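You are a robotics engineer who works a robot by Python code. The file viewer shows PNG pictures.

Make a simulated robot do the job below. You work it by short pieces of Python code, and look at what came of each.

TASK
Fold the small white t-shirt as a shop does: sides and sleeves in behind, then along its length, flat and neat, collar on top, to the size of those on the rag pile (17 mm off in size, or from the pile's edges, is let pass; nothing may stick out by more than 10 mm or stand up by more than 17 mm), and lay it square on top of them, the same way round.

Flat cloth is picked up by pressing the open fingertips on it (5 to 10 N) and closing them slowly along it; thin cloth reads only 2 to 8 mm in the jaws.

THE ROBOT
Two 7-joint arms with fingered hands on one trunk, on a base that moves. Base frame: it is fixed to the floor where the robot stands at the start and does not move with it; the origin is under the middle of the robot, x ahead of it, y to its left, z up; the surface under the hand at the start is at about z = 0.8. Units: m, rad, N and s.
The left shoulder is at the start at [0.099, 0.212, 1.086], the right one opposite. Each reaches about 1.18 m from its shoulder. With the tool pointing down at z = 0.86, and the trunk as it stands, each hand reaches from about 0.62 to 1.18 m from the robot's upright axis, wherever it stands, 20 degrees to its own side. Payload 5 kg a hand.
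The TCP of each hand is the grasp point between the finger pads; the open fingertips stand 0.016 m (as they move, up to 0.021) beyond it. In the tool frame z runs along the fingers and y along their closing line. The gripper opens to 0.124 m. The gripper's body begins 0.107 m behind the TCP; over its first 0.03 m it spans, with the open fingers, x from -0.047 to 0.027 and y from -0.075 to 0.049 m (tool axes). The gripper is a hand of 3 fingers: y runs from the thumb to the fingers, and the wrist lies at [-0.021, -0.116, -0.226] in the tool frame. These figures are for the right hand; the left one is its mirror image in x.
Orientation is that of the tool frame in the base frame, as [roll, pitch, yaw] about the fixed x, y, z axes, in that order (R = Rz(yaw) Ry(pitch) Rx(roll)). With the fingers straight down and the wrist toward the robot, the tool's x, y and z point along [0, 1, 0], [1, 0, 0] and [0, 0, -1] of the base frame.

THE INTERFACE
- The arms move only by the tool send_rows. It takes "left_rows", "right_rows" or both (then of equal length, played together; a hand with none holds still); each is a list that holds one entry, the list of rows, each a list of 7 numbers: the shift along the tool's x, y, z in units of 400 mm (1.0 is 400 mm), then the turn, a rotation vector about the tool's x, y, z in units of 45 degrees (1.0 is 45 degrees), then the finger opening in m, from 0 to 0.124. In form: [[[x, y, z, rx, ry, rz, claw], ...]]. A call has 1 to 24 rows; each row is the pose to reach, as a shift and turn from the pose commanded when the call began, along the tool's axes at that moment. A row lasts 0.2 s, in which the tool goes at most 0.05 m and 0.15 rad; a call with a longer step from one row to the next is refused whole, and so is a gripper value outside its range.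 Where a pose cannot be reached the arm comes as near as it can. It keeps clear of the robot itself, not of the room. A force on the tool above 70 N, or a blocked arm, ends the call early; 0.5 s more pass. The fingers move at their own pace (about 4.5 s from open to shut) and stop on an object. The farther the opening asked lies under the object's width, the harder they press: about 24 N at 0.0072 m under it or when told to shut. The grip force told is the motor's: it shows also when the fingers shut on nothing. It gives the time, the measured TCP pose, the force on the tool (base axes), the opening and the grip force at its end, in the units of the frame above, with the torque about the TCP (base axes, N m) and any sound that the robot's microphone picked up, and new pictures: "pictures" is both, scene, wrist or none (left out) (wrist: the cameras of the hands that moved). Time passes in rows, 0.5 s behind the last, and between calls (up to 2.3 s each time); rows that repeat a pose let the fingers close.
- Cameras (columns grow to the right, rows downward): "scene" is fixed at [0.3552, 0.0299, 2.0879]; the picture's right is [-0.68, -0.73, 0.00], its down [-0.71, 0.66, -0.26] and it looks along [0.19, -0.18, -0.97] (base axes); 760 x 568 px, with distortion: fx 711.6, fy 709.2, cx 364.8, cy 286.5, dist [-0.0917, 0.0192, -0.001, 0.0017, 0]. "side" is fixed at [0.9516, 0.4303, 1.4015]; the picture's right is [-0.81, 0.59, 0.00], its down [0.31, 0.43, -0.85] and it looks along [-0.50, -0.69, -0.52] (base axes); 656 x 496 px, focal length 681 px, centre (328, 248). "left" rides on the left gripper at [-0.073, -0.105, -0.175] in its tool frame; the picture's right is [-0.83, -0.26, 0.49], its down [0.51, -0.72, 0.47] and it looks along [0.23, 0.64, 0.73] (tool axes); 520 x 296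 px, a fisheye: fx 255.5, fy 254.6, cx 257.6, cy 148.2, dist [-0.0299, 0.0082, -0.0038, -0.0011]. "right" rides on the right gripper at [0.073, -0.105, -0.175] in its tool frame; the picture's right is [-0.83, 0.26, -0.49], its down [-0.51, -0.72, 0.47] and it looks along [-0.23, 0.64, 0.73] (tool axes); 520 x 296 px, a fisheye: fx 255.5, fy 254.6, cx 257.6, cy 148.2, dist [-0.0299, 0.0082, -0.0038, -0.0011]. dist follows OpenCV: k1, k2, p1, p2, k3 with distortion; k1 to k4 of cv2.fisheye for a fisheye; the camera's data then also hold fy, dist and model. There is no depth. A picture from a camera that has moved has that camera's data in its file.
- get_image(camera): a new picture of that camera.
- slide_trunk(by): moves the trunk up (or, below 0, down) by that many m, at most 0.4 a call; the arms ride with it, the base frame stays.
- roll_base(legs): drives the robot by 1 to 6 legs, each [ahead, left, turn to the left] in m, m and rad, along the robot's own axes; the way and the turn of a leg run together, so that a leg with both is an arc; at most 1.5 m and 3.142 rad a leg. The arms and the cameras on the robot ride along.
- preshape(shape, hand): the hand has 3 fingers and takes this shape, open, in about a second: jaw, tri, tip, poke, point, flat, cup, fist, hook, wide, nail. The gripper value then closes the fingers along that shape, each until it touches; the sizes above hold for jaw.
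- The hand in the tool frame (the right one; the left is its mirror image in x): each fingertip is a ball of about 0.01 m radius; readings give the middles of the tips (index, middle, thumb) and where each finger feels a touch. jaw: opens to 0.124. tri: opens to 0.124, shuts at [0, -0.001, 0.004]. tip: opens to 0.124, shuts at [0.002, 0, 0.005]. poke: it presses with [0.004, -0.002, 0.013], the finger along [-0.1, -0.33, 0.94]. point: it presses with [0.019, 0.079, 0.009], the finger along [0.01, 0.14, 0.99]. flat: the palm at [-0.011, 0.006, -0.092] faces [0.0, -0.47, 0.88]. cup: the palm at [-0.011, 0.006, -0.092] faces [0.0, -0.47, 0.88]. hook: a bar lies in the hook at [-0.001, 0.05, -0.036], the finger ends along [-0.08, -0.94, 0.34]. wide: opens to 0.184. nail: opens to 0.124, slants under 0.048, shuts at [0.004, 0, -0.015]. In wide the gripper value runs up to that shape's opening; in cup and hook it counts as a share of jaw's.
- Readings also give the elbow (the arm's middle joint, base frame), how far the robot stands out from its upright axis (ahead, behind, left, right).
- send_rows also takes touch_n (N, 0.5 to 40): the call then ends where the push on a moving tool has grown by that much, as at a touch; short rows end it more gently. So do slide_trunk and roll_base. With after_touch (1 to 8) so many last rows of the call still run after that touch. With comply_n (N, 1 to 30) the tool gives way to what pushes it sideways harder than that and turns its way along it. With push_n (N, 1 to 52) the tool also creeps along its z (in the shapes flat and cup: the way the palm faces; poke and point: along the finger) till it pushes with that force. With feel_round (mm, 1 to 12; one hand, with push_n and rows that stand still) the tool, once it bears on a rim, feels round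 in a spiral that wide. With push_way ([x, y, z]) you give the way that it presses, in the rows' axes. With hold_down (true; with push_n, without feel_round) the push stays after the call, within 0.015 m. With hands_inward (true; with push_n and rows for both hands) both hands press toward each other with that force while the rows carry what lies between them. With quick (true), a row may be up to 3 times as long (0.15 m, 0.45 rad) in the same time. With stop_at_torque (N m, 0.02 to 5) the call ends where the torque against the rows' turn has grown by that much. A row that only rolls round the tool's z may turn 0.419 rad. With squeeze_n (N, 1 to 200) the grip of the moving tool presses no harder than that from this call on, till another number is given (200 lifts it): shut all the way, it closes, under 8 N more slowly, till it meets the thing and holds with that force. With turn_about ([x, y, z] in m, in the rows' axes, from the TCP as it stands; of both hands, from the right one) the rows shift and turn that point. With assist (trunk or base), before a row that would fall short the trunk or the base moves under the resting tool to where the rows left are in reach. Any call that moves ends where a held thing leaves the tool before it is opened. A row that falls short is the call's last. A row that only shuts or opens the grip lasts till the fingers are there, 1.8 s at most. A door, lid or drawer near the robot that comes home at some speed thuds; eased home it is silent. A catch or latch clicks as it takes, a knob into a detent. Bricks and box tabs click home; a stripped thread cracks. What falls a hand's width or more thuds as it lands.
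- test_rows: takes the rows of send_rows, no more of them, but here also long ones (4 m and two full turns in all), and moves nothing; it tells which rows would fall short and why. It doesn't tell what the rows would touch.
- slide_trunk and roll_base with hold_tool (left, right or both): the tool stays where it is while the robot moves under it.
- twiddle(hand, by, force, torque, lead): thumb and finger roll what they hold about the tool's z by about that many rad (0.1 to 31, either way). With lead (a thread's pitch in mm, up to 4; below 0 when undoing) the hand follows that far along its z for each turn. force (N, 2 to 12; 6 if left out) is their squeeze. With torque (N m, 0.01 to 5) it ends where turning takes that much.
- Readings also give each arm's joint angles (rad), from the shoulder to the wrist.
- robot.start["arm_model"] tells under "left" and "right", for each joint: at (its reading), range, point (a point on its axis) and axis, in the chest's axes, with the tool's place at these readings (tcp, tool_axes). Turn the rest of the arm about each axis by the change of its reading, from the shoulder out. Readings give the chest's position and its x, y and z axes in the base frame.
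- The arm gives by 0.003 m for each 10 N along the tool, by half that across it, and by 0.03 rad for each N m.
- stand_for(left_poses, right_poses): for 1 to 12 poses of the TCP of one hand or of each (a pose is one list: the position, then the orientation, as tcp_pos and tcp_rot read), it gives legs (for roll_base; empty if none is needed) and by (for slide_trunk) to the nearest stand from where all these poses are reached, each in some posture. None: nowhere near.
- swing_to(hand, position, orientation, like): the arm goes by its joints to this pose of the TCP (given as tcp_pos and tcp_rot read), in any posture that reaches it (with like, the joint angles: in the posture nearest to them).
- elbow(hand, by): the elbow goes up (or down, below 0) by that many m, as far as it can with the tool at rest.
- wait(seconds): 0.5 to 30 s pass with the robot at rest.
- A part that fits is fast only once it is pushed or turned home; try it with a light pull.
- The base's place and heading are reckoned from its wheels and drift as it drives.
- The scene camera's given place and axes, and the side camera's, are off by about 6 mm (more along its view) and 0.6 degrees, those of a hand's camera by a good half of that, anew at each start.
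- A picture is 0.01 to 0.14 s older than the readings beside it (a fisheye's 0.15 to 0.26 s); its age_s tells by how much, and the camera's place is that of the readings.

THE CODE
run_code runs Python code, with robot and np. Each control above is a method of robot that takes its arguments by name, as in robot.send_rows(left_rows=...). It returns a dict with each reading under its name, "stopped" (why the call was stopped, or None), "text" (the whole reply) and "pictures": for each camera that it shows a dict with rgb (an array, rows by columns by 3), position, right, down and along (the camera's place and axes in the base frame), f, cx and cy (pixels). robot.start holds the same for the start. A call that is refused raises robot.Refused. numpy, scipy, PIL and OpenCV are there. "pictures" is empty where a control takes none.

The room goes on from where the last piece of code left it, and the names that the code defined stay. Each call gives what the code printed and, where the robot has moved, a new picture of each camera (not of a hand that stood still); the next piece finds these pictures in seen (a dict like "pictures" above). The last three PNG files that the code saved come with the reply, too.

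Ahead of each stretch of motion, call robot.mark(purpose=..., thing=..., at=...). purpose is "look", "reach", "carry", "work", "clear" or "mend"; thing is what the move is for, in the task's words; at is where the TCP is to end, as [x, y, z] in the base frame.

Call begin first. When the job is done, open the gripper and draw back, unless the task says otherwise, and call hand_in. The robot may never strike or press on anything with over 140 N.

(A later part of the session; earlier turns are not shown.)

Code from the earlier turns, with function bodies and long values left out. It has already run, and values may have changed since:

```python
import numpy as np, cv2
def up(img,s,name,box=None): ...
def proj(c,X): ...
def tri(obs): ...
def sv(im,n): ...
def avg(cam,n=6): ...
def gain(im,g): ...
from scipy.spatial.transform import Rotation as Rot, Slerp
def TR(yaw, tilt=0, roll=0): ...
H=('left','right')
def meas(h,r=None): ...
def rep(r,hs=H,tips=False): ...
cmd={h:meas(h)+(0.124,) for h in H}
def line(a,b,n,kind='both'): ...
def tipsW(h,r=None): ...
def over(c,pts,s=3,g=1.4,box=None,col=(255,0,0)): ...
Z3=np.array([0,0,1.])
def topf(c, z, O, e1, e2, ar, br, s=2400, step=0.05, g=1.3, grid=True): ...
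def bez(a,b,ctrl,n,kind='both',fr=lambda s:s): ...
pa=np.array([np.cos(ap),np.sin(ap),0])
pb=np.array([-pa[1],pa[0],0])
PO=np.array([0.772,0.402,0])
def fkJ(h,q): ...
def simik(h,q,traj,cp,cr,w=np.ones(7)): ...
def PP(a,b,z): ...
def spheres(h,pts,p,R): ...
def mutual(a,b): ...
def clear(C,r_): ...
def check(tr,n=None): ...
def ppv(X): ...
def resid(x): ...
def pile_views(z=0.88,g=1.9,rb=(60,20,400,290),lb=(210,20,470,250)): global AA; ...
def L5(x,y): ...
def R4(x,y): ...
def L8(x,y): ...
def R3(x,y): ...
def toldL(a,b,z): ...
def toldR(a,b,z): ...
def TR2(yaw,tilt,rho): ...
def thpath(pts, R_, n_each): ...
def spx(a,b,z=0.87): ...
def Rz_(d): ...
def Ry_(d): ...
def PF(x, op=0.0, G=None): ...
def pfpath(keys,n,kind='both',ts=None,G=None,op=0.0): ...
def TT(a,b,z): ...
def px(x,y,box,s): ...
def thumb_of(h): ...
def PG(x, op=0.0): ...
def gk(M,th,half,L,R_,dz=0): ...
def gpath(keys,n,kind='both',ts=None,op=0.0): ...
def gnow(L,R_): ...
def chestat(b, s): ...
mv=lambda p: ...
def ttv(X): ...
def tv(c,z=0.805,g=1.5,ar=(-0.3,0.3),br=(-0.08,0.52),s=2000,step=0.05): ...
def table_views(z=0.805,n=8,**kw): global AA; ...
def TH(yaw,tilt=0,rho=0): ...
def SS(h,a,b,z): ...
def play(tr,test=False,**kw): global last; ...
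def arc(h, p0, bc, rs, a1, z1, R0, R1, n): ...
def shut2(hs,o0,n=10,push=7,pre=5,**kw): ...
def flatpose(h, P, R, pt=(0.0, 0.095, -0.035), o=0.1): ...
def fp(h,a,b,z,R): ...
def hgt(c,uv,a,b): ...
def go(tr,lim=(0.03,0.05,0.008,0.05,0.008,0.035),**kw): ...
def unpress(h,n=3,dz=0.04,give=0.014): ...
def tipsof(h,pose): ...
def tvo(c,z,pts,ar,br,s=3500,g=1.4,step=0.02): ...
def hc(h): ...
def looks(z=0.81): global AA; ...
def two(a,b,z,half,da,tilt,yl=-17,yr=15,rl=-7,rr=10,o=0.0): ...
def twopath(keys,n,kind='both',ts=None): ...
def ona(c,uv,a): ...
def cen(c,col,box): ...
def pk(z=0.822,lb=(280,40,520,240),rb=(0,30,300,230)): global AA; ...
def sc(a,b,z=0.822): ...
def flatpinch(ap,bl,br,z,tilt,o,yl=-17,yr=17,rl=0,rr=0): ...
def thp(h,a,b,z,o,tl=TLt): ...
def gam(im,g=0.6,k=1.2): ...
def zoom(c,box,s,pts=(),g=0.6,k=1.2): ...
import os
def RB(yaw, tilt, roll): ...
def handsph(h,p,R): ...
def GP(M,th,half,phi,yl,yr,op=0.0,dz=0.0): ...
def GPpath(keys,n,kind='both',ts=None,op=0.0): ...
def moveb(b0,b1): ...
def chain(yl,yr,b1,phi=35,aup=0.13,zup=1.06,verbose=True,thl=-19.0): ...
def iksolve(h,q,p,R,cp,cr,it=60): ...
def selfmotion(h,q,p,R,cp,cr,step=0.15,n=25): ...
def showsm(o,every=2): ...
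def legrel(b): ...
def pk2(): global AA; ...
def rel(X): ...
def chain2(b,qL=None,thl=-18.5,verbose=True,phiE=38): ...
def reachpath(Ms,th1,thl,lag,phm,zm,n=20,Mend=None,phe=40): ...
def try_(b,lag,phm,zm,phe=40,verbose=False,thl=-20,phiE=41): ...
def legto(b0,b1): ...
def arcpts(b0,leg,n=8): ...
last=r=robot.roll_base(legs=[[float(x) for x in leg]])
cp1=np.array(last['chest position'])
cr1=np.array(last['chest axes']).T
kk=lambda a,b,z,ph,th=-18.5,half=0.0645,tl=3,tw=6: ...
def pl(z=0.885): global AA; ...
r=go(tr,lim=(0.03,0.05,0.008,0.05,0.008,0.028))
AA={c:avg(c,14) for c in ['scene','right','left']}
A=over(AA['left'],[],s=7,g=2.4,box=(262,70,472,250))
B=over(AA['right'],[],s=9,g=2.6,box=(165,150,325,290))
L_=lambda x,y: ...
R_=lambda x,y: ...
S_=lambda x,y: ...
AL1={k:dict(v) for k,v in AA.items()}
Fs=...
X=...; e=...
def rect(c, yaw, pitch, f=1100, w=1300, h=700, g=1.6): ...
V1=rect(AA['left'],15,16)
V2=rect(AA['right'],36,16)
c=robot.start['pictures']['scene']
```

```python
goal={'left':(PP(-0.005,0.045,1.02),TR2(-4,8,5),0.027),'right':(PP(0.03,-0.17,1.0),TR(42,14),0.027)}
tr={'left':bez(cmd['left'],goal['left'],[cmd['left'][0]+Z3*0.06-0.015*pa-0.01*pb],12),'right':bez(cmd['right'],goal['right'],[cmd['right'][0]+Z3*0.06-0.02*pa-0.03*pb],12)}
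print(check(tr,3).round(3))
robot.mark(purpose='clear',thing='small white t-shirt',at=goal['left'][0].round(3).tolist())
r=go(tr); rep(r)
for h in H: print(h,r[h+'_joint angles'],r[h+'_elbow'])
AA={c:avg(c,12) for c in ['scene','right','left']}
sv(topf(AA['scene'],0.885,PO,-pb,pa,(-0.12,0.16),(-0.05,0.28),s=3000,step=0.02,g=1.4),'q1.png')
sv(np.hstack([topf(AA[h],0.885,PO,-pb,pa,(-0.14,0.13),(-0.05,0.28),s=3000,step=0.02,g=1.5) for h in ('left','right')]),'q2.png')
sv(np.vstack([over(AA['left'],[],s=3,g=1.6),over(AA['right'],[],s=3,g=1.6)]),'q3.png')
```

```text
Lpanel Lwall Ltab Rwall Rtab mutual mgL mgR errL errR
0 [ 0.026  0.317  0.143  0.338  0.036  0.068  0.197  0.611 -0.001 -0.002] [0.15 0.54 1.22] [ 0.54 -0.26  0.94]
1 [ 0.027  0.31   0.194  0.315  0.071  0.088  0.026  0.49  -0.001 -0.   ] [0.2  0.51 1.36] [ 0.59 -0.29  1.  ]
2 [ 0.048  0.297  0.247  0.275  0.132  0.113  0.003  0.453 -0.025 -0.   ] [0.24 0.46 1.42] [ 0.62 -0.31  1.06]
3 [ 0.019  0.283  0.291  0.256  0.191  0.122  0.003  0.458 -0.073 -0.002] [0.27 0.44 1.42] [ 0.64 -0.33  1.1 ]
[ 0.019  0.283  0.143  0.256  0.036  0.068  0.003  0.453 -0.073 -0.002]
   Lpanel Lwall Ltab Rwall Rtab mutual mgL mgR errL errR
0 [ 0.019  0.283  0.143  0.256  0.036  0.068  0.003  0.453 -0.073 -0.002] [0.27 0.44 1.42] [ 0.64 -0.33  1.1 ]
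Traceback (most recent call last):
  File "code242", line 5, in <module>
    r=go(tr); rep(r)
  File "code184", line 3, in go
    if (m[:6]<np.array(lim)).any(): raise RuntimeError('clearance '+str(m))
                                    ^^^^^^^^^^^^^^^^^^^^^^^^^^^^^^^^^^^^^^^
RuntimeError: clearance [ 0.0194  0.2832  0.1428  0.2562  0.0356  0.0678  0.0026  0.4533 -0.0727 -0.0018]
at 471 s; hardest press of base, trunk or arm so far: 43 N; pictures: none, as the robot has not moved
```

```python
def swingsim(h,q0,q1,n=12,cp=None,cr=None,verbose=True):
    cp=np.array(last['chest position']) if cp is None else cp; cr=np.array(last['chest axes']).T if cr is None else cr
    oh='right' if h=='left' else 'left'
    so=spheres(oh,simik(oh,last[oh+'_joint angles'],[cmd[oh]],cp,cr)[0][1],*cmd[oh][:2]); rows=[]
    for s in np.linspace(0,1,n+1):
        q=np.array(q0)+(np.array(q1)-q0)*s; p,R,pts,_=fkJ(h,q); p=cr@p+cp; R=cr@R; P_=np.array([cr@x+cp for x in pts])
        sp=spheres(h,P_,p,R); rows.append(list(clear(*sp))+[mutual(sp,so)]+list(ppv(p)))
        if verbose: print('  %.2f'%s,np.round(rows[-1],3),P_[3].round(2))
    return np.array(rows)
gl=(PP(-0.005,0.045,1.02),TR2(2,8,5),0.027)
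sm=[x for x in selfmotion('left',[1.3,0.3,-0.7,1.3,0.4,-0.9,0],*gl[:2],cp1,cr1) if x[2]>0.1]; showsm(sm)
qs=min(sm,key=lambda x:abs(x[1][3][2]-1.06))[0]; print(qs.round(2))
swingsim('left',last['left_joint angles'],qs);
```

```text
[ 2.37  0.22 -2.41  1.33  1.66 -0.28  0.56] elbow [0.25 0.45 1.44] mg 0.15 [0.081 0.283 0.309]
   [ 2.28  0.3  -2.23  1.33  1.51 -0.41  0.57] elbow [0.23 0.48 1.4 ] mg 0.33 [0.069 0.283 0.309]
   [ 2.17  0.37 -2.03  1.33  1.38 -0.54  0.53] elbow [0.22 0.5  1.36] mg 0.53 [0.06  0.283 0.309]
   [ 2.05  0.41 -1.83  1.33  1.27 -0.66  0.48] elbow [0.21 0.51 1.31] mg 0.74 [0.055 0.283 0.309]
   [ 1.92  0.43 -1.61  1.33  1.17 -0.78  0.41] elbow [0.2  0.52 1.26] mg 0.83 [0.054 0.283 0.309]
   [ 1.79  0.42 -1.4   1.33  1.07 -0.89  0.34] elbow [0.2  0.51 1.21] mg 0.82 [0.056 0.283 0.309]
   [ 1.67  0.39 -1.19  1.33  0.96 -1.    0.26] elbow [0.2  0.5  1.16] mg 0.79 [0.062 0.283 0.309]
   [ 1.55  0.33 -0.99  1.33  0.85 -1.1   0.16] elbow [0.21 0.47 1.12] mg 0.73 [0.072 0.283 0.287]
   [ 1.45  0.25 -0.79  1.33  0.73 -1.2   0.06] elbow [0.22 0.44 1.07] mg 0.65 [0.086 0.283 0.254]
   [ 1.37  0.16 -0.6   1.33  0.61 -1.29 -0.05] elbow [0.24 0.4  1.04] mg 0.56 [0.089 0.283 0.221]
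   [ 1.31  0.04 -0.42  1.33  0.47 -1.36 -0.18] elbow [0.26 0.36 1.02] mg 0.44 [0.089 0.283 0.187]
   [ 1.26 -0.08 -0.24  1.33  0.32 -1.41 -0.31] elbow [0.28 0.31 1.  ] mg 0.32 [0.089 0.283 0.159]
   [ 1.24 -0.21 -0.07  1.33  0.17 -1.45 -0.45] elbow [0.3  0.26 1.  ] mg 0.19 [0.089 0.283 0.141]
[ 1.41  0.21 -0.7   1.33  0.67 -1.25  0.  ]
  0.00 [ 0.033  0.318  0.13   0.065 -0.019  0.077  0.9  ] [0.12 0.52 1.11]
  0.08 [0.04  0.298 0.151 0.056 0.008 0.045 0.924] [0.13 0.52 1.11]
  0.17 [0.047 0.284 0.173 0.056 0.028 0.017 0.944] [0.14 0.51 1.1 ]
  0.25 [ 0.054  0.273  0.19   0.063  0.041 -0.006  0.96 ] [0.15 0.5  1.1 ]
  0.33 [ 0.061  0.266  0.199  0.074  0.05  -0.022  0.972] [0.16 0.49 1.09]
  0.42 [ 0.067  0.26   0.208  0.08   0.055 -0.032  0.981] [0.17 0.49 1.09]
  0.50 [ 0.073  0.257  0.218  0.085  0.056 -0.036  0.988] [0.18 0.48 1.08]
  0.58 [ 0.078  0.255  0.227  0.092  0.054 -0.032  0.994] [0.19 0.47 1.08]
  0.67 [ 0.082  0.254  0.236  0.099  0.05  -0.024  0.999] [0.2  0.46 1.07]
  0.75 [ 0.086  0.256  0.24   0.108  0.041 -0.01   1.004] [0.21 0.45 1.07]
  0.83 [0.089 0.261 0.24  0.119 0.03  0.007 1.009] [0.21 0.44 1.07]
  0.92 [0.091 0.27  0.239 0.131 0.015 0.026 1.015] [0.22 0.43 1.06]
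  1.00 [ 0.088  0.282  0.239  0.134 -0.004  0.046  1.021] [0.23 0.42 1.06]
at 471 s; hardest press of base, trunk or arm so far: 43 N; pictures: none, as the robot has not moved
```

```python
tr={'right':bez(cmd['right'],goal['right'],[cmd['right'][0]+Z3*0.06-0.02*pa-0.03*pb],8)}
robot.mark(purpose='clear',thing='small white t-shirt',at=goal['right'][0].round(3).tolist())
r=go(tr); rep(r,['right'])
qs=min(sm,key=lambda x:abs(x[1][3][2]-1.12))[0]; print(qs.round(2))
rows=swingsim('left',last['left_joint angles'],qs,n=12)
assert rows[:,0].min()>0.03 and rows[:,3].min()>0.04
robot.mark(purpose='clear',thing='small white t-shirt',at=gl[0].round(3).tolist())
last=r=robot.swing_to(hand='left',position=gl[0].tolist(),orientation=Rot.from_matrix(gl[1]).as_euler('xyz').tolist(),like=[float(x) for x in qs]); rep(r)
cmd['left']=gl; print((meas('left')[0]-gl[0]).round(4),Rot.from_matrix(meas('left')[1]@gl[1].T).as_rotvec().round(4))
for h in H: print(h,r[h+'_joint angles'],r[h+'_elbow'])
def views(z=0.885,n=12,g=1.5):
    global AA
    AA={c:avg(c,n) for c in ['scene','right','left']}
    sv(topf(AA['scene'],z,PO,-pb,pa,(-0.12,0.16),(-0.05,0.28),s=3000,step=0.02,g=1.4),'q1.png')
    sv(np.hstack([topf(AA[h],z,PO,-pb,pa,(-0.14,0.13),(-0.05,0.28),s=3000,step=0.02,g=g) for h in ('left','right')]),'q2.png')
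    sv(np.vstack([over(AA['left'],[],s=3,g=g),over(AA['right'],[],s=3,g=g)]),'q3.png')
views()
```

```text
Lpanel Lwall Ltab Rwall Rtab mutual mgL mgR errL errR
0 [ 0.034  0.318  0.129  0.256  0.039  0.075  0.503  0.453 -0.    -0.001] [0.12 0.52 1.11] [ 0.64 -0.33  1.1 ]
t 473.4 stopped None
  right [0.7437 0.2322 0.9991] yaw 42.3 z [ 0.172  0.165 -0.971] F [-0.3, -0.1, -0.8] op 0.0289 gf 0.2 
   {"right joints allow a turn about the tool's z of": [1.047, -3.84], 'hardest press of base, trunk or arm so far': '43 N'}
[ 1.55  0.33 -0.99  1.33  0.85 -1.1   0.16]
  0.00 [ 0.033  0.318  0.13   0.186 -0.019  0.077  0.9  ] [0.12 0.52 1.11]
  0.08 [0.036 0.303 0.149 0.159 0.001 0.052 0.92 ] [0.13 0.52 1.11]
  0.17 [0.04  0.293 0.169 0.136 0.015 0.029 0.936] [0.13 0.51 1.11]
  0.25 [0.043 0.285 0.189 0.117 0.025 0.009 0.949] [0.14 0.51 1.11]
  0.33 [ 0.047  0.28   0.205  0.104  0.031 -0.005  0.958] [0.15 0.51 1.11]
  0.42 [ 0.05   0.276  0.216  0.095  0.034 -0.015  0.965] [0.16 0.5  1.11]
  0.50 [ 0.054  0.273  0.227  0.091  0.034 -0.019  0.971] [0.17 0.5  1.11]
  0.58 [ 0.057  0.272  0.238  0.092  0.032 -0.018  0.977] [0.17 0.5  1.11]
  0.67 [ 0.06   0.271  0.25   0.098  0.028 -0.013  0.983] [0.18 0.49 1.11]
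  0.75 [ 0.063  0.271  0.261  0.108  0.023 -0.003  0.99 ] [0.19 0.49 1.12]
  0.83 [0.066 0.273 0.273 0.117 0.016 0.011 0.999] [0.2  0.48 1.12]
  0.92 [0.069 0.277 0.285 0.114 0.007 0.027 1.01 ] [0.2  0.48 1.12]
  1.00 [ 0.072  0.282  0.289  0.113 -0.004  0.046  1.023] [0.21 0.47 1.12]
t 476.5 stopped None
  left [0.7821 0.4461 1.0198] yaw 1.1 z [ 0.135  0.09  -0.987] F [0.5, -0.2, 0.0] op 0.0289 gf 0.2 
  right [0.744  0.2325 0.9999] yaw 42.2 z [ 0.174  0.166 -0.971] F [-0.2, -0.3, -0.5] op 0.0289 gf 0.0 
   {'hardest press of base, trunk or arm so far': '43 N'}
[-0.0003  0.     -0.0002] [-0.0003  0.001  -0.0036]
left [1.536, 0.325, -0.96, 1.337, 0.841, -1.119, 0.145] [0.21, 0.471, 1.1099]
right [1.321, 0.876, -0.979, 2.033, 0.531, -1.248, 0.963] [0.6408, -0.3299, 1.1029]
at 476 s; hardest press of base, trunk or arm so far: 43 N; pictures: scene, right, left, side, q1.png, q2.png, q3.png
```

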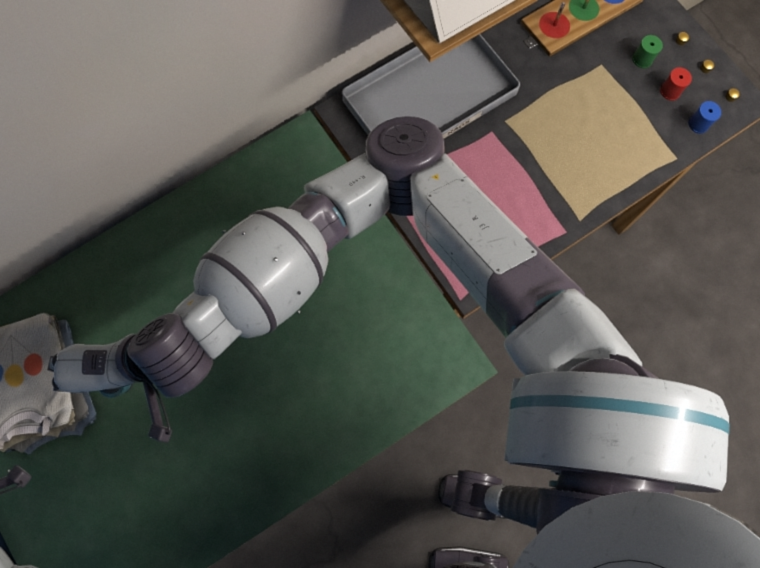

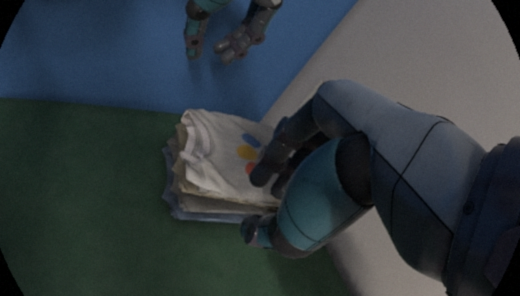

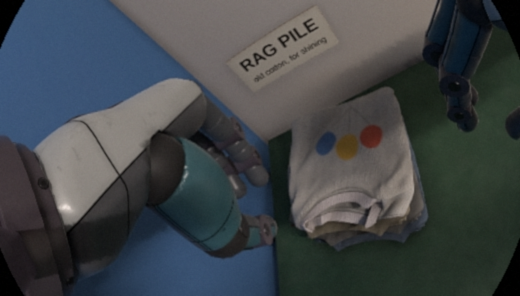

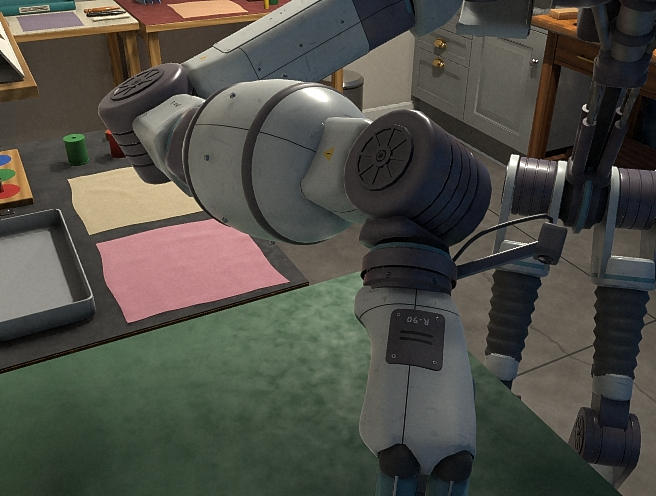

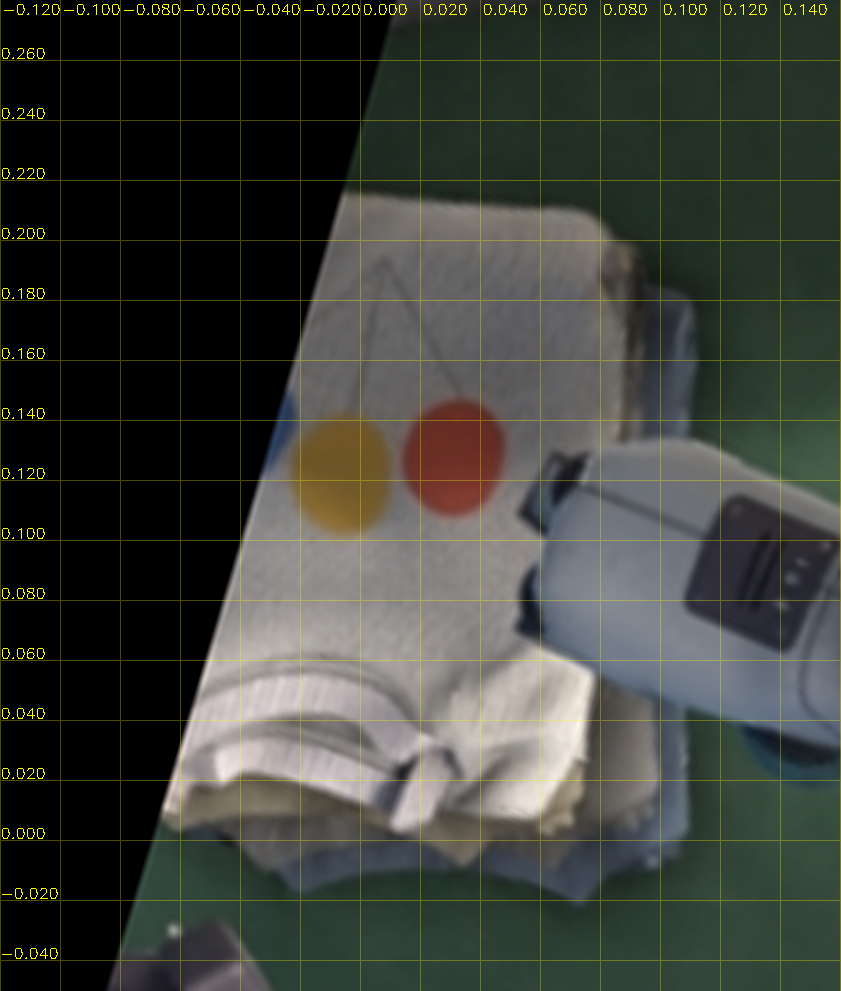

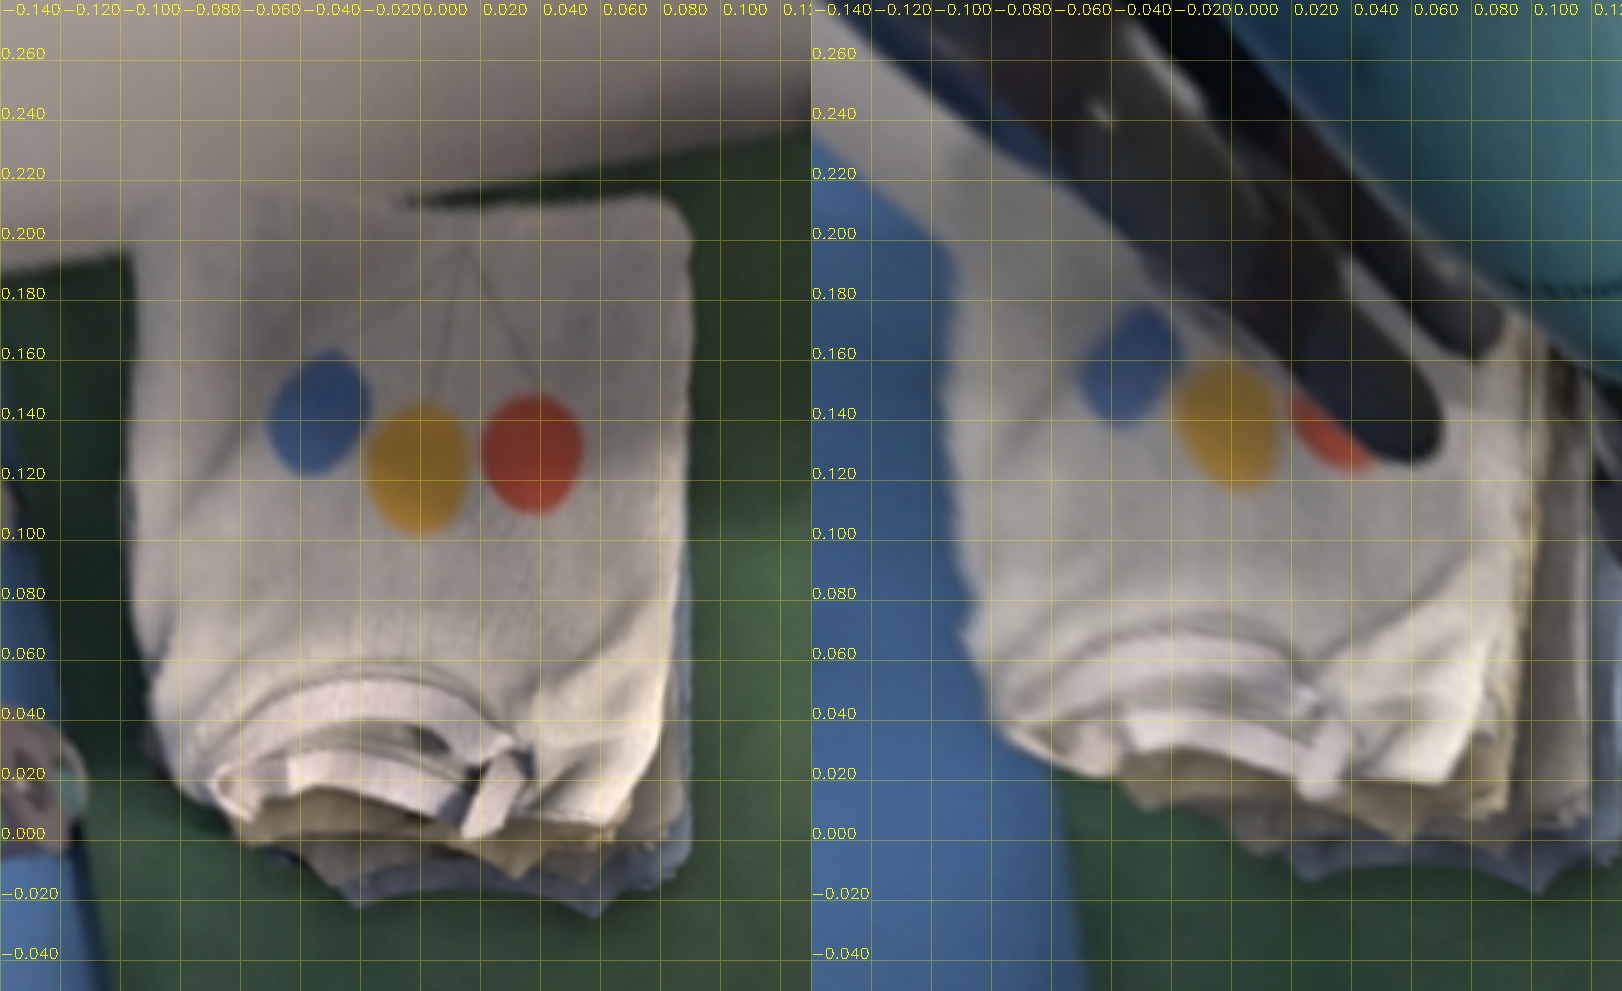

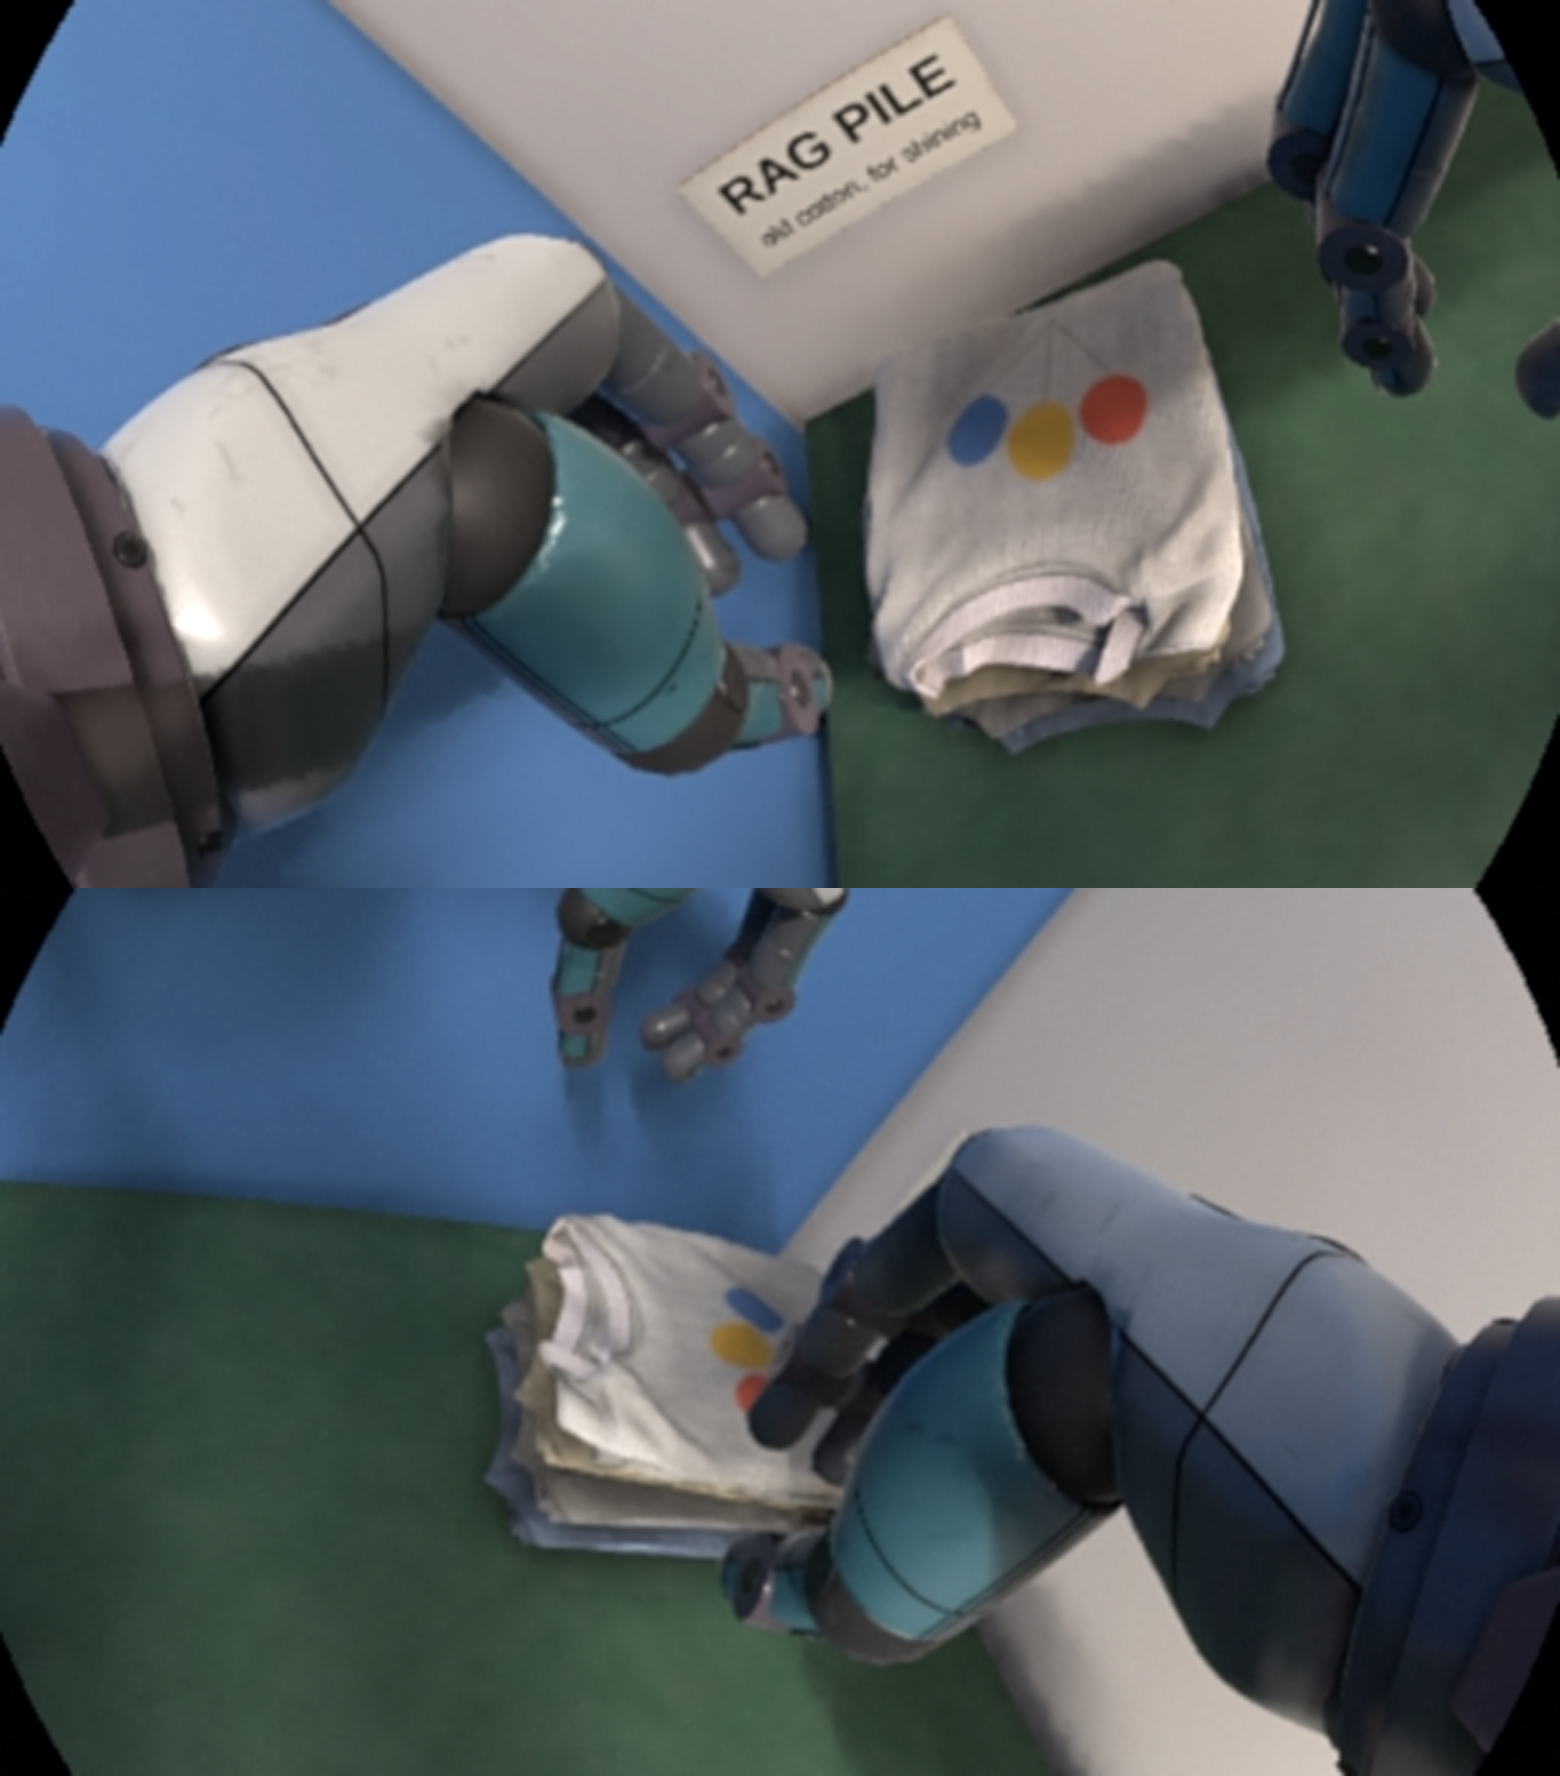

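```python
AV1={k:dict(v) for k,v in AA.items()}
sv(over(AA['left'],[],s=9,g=1.9,box=(280,80,435,255)),'q1.png')
V1=rect(AL1['left'],12,14,f=1900,w=1500,h=560,g=1.35)
im=V1['rgb'].copy()
for a_,col in ((0.03,(255,0,0)),(0.2,(0,0,255))):
    for z_ in (0.88,0.89,0.90,0.91):
        uv=proj(V1,[PP(a_,0.1,z_),PP(a_,-0.09,z_)]).astype(int); 
        for k in range(0,21): 
            p=proj(V1,PP(a_,0.1-0.0095*k,z_))[0].astype(int); cv2.circle(im,tuple(p),1,col,-1)
        cv2.putText(im,'%.2f'%z_,tuple(uv[0]-[45,0]),0,0.5,col,1)
sv(im,'q2.png')
for col,bl,b0_,bs in (('yellow',(330,128,362,165),(325,90,360,125),(0,355,30,395)),('red',(355,120,388,152),None,(20,350,48,380))):
    a=cen(AA['left'],col,bl); obs=[(AA['left'],a),(AL1['scene'],cen(AL1['scene'],col,bs))]
    print(col,ppv(tri(obs)[0]))
    if b0_: X,e=tri([(AA['left'],a),(AL1['left'],cen(AL1['left'],col,b0_))]); print(' two left views',ppv(X),e)
X,e=tri([(AA['left'],(978/3-.5,430/3-.5)),(AL1['left'],L_(420,335))]); print('blue',ppv(X),e)
```

```text
Traceback (most recent call last):
  File "code245", line 13, in <module>
    a=cen(AA['left'],col,bl); obs=[(AA['left'],a),(AL1['scene'],cen(AL1['scene'],col,bs))]
  File "code200", line 7, in cen
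    n,lab,st,ce=cv2.connectedComponentsWithStats(m.astype(np.uint8)); i=1+np.argmax(st[1:,4]); return ce[i]+box[:2]
                                                                          ~~~~~~~~~^^^^^^^^^^
ValueError: attempt to get argmax of an empty sequence
at 476 s; hardest press of base, trunk or arm so far: 43 N; pictures: q1.png, q2.png
```

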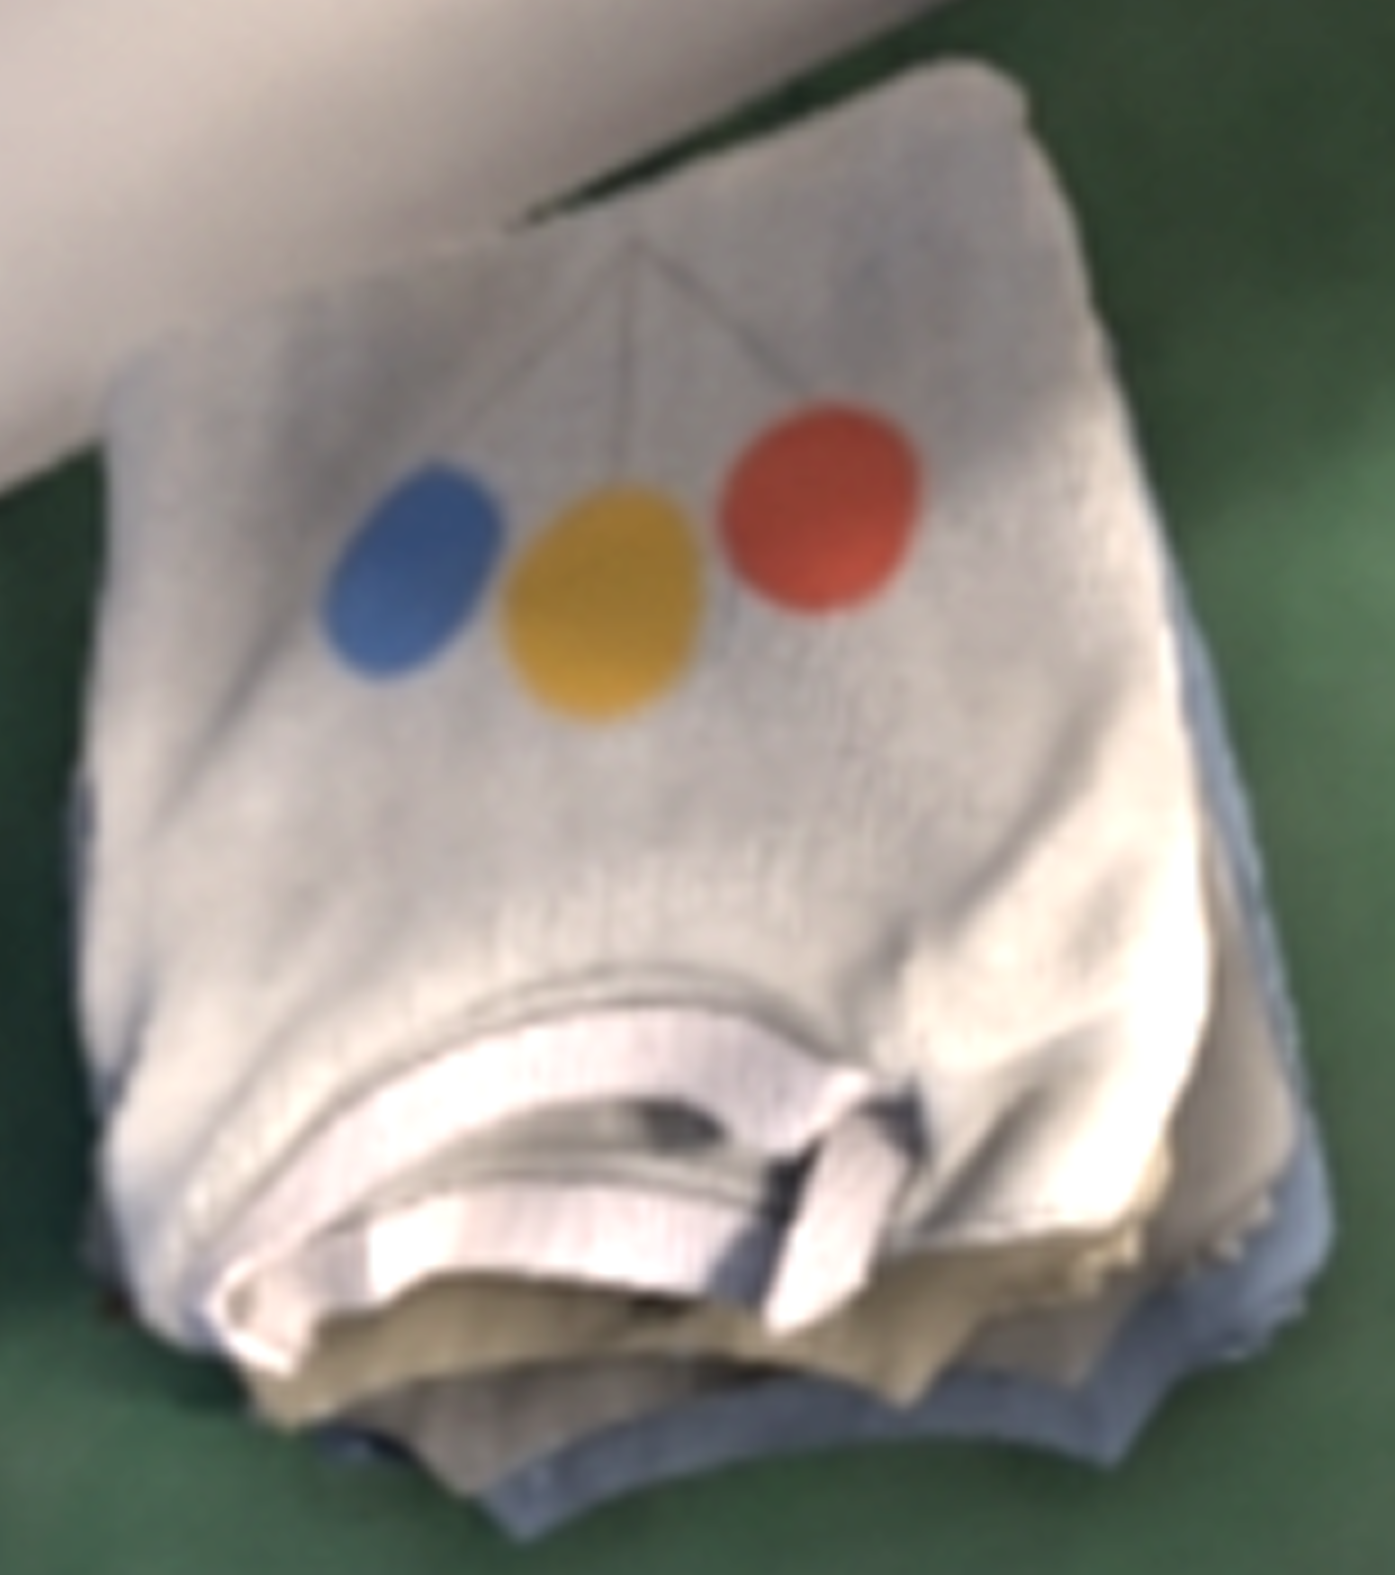

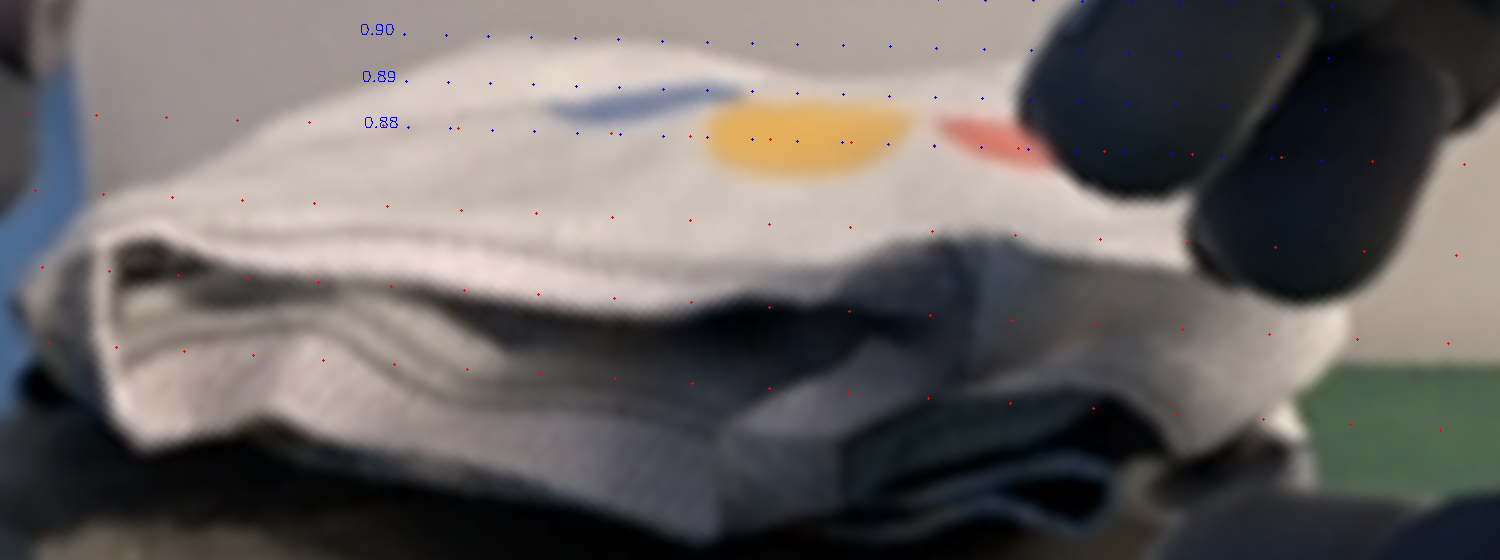

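```python
AV1={k:dict(v) for k,v in AA.items()}
Q_=lambda x,y:(280+x/9-0.5,80+y/9-0.5)
for k,a,b in (('R tip top',Q_(775,1330),L_(675,535)),('L tip bottom',Q_(290,1372),L_(255,862)),('kink',Q_(870,1080),L_(730,260)),('L apex',Q_(225,1280),L_(135,710)),('bump',Q_(375,1290),L_(330,780)),('yellow',Q_(603,603),L_(553,260)),('pile R tip',Q_(905,1408),L_(900,700)),('pile L tip',Q_(295,1425),L_(275,1015)),('blue R',Q_(1112,1468),L_(1243,858)),('R shoulder corner',Q_(1115,1228),L_(1010,285))):
    X,e=tri([(AV1['left'],a),(AL1['left'],b)]); print(k,ppv(X),e)
OR=np.array(-0.008*pa+0.009*pb); OL=np.array(0.001*pa+0.004*pb)
gL=(PP(0.012,0.022,0.93),TR2(67,0,-22),0.055); gR=(PP(0.175,0.005,0.94)-OR,TR2(70,0,0),0.10)
tr={'left':line(cmd['left'],gL,12),'right':bez(cmd['right'],gR,[(cmd['right'][0]+gR[0])/2+Z3*0.03],12)}
tr['left']+=line(gL,(gL[0]-Z3*0.052,)+gL[1:],3)+line((gL[0]-Z3*0.052,)+gL[1:],(gL[0]-Z3*0.052-0.006*pa,)+gL[1:],3)
tr['right']+=line(gR,(gR[0]-Z3*0.055,)+gR[1:],3)+line((gR[0]-Z3*0.055,)+gR[1:],(gR[0]-Z3*0.055+0.02*pa,)+gR[1:],3)
print(check(tr,3).round(3)); print(play(tr,test=True)[:300])
for h in H: print(simik(h,last[h+'_joint angles'],tr[h],cp1,cr1)[-1][0].round(2))
```

```text
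R tip top [ 0.0014 -0.0147  0.8834] [array([ 0.2, -0.1]), array([-0.3,  0.2])]
L tip bottom [0.0109 0.06   0.8745] [array([ 1.2, -0.6]), array([-1.7,  0.8])]
kink [ 0.0272 -0.0346  0.8986] [array([ 0.9, -0.2]), array([-1.1,  0.6])]
L apex [0.0171 0.06   0.8992] [array([ 0.2, -0.1]), array([-0.2,  0.1])]
bump [0.0213 0.0475 0.8748] [array([ 0.3, -0.1]), array([-0.4,  0.2])]
yellow [ 0.1149 -0.0025  0.8965] [array([ 0., -0.]), array([-0.,  0.])]
pile R tip [-0.0045 -0.0261  0.8541] [array([-0.1, -0. ]), array([ 0.1, -0. ])]
pile L tip [0.0084 0.0704 0.8542] [array([ 0., -0.]), array([-0. ,  0.1])]
blue R [-0.0098 -0.0515  0.8135] [array([-0.1, -0. ]), array([ 0.2, -0.1])]
R shoulder corner [ 0.0054 -0.0616  0.8827] [array([ 0., -0.]), array([-0.1,  0. ])]
   Lpanel Lwall Ltab Rwall Rtab mutual mgL mgR errL errR
0 [ 0.077  0.284  0.26   0.25   0.22   0.094  0.711  0.513 -0.002 -0.001] [0.21 0.46 1.09] [ 0.65 -0.31  1.11]
1 [ 0.087  0.286  0.226  0.203  0.232  0.053  0.67   0.712 -0.    -0.   ] [0.21 0.44 1.05] [ 0.66 -0.27  1.13]
2 [ 0.086  0.291  0.193  0.143  0.244  0.042  0.609  0.975 -0.    -0.   ] [0.22 0.41 1.03] [ 0.67 -0.2   1.14]
3 [ 0.088  0.298  0.173  0.09   0.234  0.046  0.558  0.915 -0.002 -0.001] [0.23 0.39 1.01] [ 0.66 -0.14  1.15]
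4 [ 0.09   0.301  0.146  0.089  0.179  0.057  0.556  0.872 -0.001 -0.001] [0.22 0.38 0.99] [ 0.65 -0.13  1.12]
5 [ 0.089  0.303  0.147  0.07   0.179  0.064  0.559  0.795 -0.    -0.   ] [0.21 0.38 0.99] [ 0.65 -0.12  1.13]
[ 0.077  0.284  0.146  0.07   0.179  0.042  0.556  0.513 -0.002 -0.001]
every row is in reach
left fingertips at the last pose, as now bent (base frame): [[0.803, 0.438, 0.877], [0.782, 0.447, 0.867], [0.776, 0.397, 0.875]]
right fingertips at the last pose, as now bent (base frame): [[0.962, 0.356, 0.879], [0.985, 0.347, 0.878], [0.954, 0.308, 0.88]]
[ 1.25  0.16 -0.84  1.34  0.18 -1.32  1.41]
[ 1.57  0.47 -1.03  0.82  1.29 -0.96 -0.37]
at 476 s; hardest press of base, trunk or arm so far: 43 N; pictures: scene, side
```

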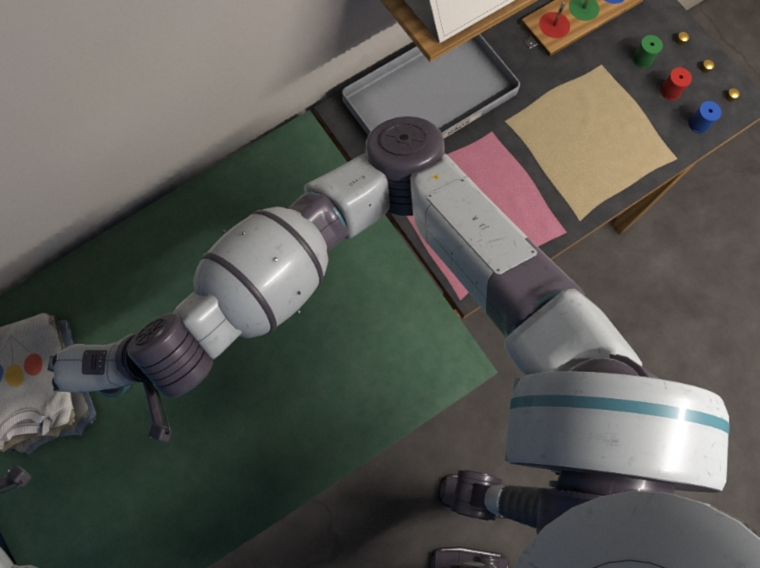

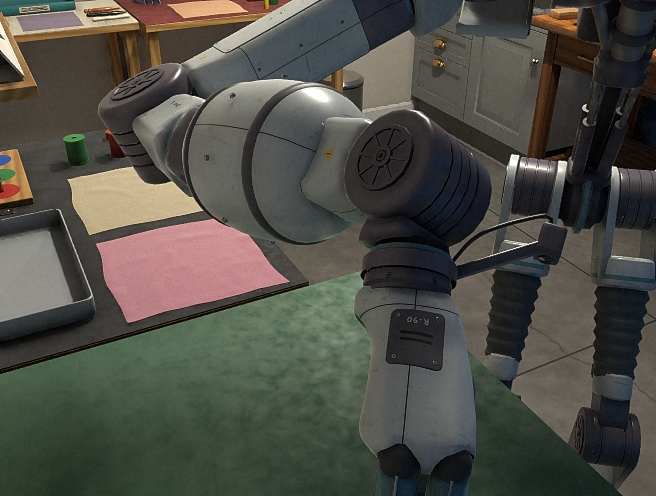

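```python
gL=(PP(0.007,0.022,0.925),TR2(66,0,-20),0.056); gR=(PP(0.172,0.005,0.93)-OR,TR2(70,0,0),0.10)
robot.mark(purpose='reach',thing='small white t-shirt',at=gL[0].round(3).tolist())
last=r=robot.preshape(shape='tip',hand='left'); rep(r,['left'],tips=True)
cmd['left']=(cmd['left'][0],cmd['left'][1],0.124)
tr={'left':line(cmd['left'],gL,14),'right':bez(cmd['right'],gR,[(cmd['right'][0]+gR[0])/2+Z3*0.04],14)}
tr['left']=[(p,R,0.056) for p,R,o in tr['left']]; tr['right']=[(p,R,0.10) for p,R,o in tr['right']]
r=go(tr); rep(r,tips=True)
for h in H: print(h,r[h+'_joint angles'],r[h+'_elbow'],[ppv(x) for x in tipsW(h)])
AA={c:avg(c,8) for c in ['scene','right','left']}
sv(np.vstack([over(AA['left'],list(tipsW('right'))+list(tipsW('left')),s=3,g=2.0),over(AA['right'],list(tipsW('right'))+list(tipsW('left')),s=3,g=2.0)]),'q3.png')
sv(over(AA['scene'],list(tipsW('right'))+list(tipsW('left')),s=6,g=1.5,box=(0,280,200,520)),'q1.png')
```

```text
t 477.4 stopped None
  left [0.7822 0.4461 1.0199] yaw 1.1 z [ 0.138  0.093 -0.986] F [0.0, -0.5, -0.5] op 0.1196 gf 0.0 [[-0.0014, 0.0676, 0.004], [0.013, -0.004, -0.0538], [-0.0003, -0.0702, 0.0032]]
   {'hardest press of base, trunk or arm so far': '43 N'}
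   Lpanel Lwall Ltab Rwall Rtab mutual mgL mgR errL errR
0 [ 0.077  0.284  0.174  0.093  0.219  0.04   0.564  0.507 -0.002 -0.002] [0.22 0.39 1.01] [ 0.66 -0.14  1.14]
t 480.9 stopped None
  left [0.7853 0.4201 0.9248] yaw 65.9 z [ 0.315 -0.14  -0.939] F [0.3, -0.3, -1.2] op 0.0548 gf 0.0 [[-0.0004, 0.0373, 0.0043], [0.0132, -0.0042, -0.0571], [0.0005, -0.0395, 0.005]]
  right [0.9406 0.3382 0.9284] yaw 70.1 z [-0.008 -0.001 -1.   ] F [-0.6, 0.5, -0.6] op 0.0977 gf 0.0 [[0.0076, 0.0588, 0.0053], [-0.0168, 0.0588, 0.0049], [0.0001, -0.0615, 0.0033]]
   {"left joints allow a turn about the tool's z of": [2.618, -1.745], "right joints allow a turn about the tool's z of": [1.396, -0.524], 'hardest press of base, trunk or arm so far': '43 N'}
left [1.299, 0.162, -0.824, 1.37, 0.218, -1.407, 1.358] [0.224, 0.388, 1.009] [array([0.0112, 0.0586, 0.9209]), array([-0.0259,  0.0198,  0.9738]), array([ 0.0046, -0.018 ,  0.9199])]
right [1.58, 0.497, -1.018, 0.946, 1.25, -1.021, -0.264] [0.6572, -0.131, 1.138] [array([0.1729, 0.0553, 0.9229]), array([0.1973, 0.0551, 0.9232]), array([ 0.1798, -0.0651,  0.9253])]
at 481 s; hardest press of base, trunk or arm so far: 43 N; pictures: scene, right, left, side, q3.png, q1.png
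```

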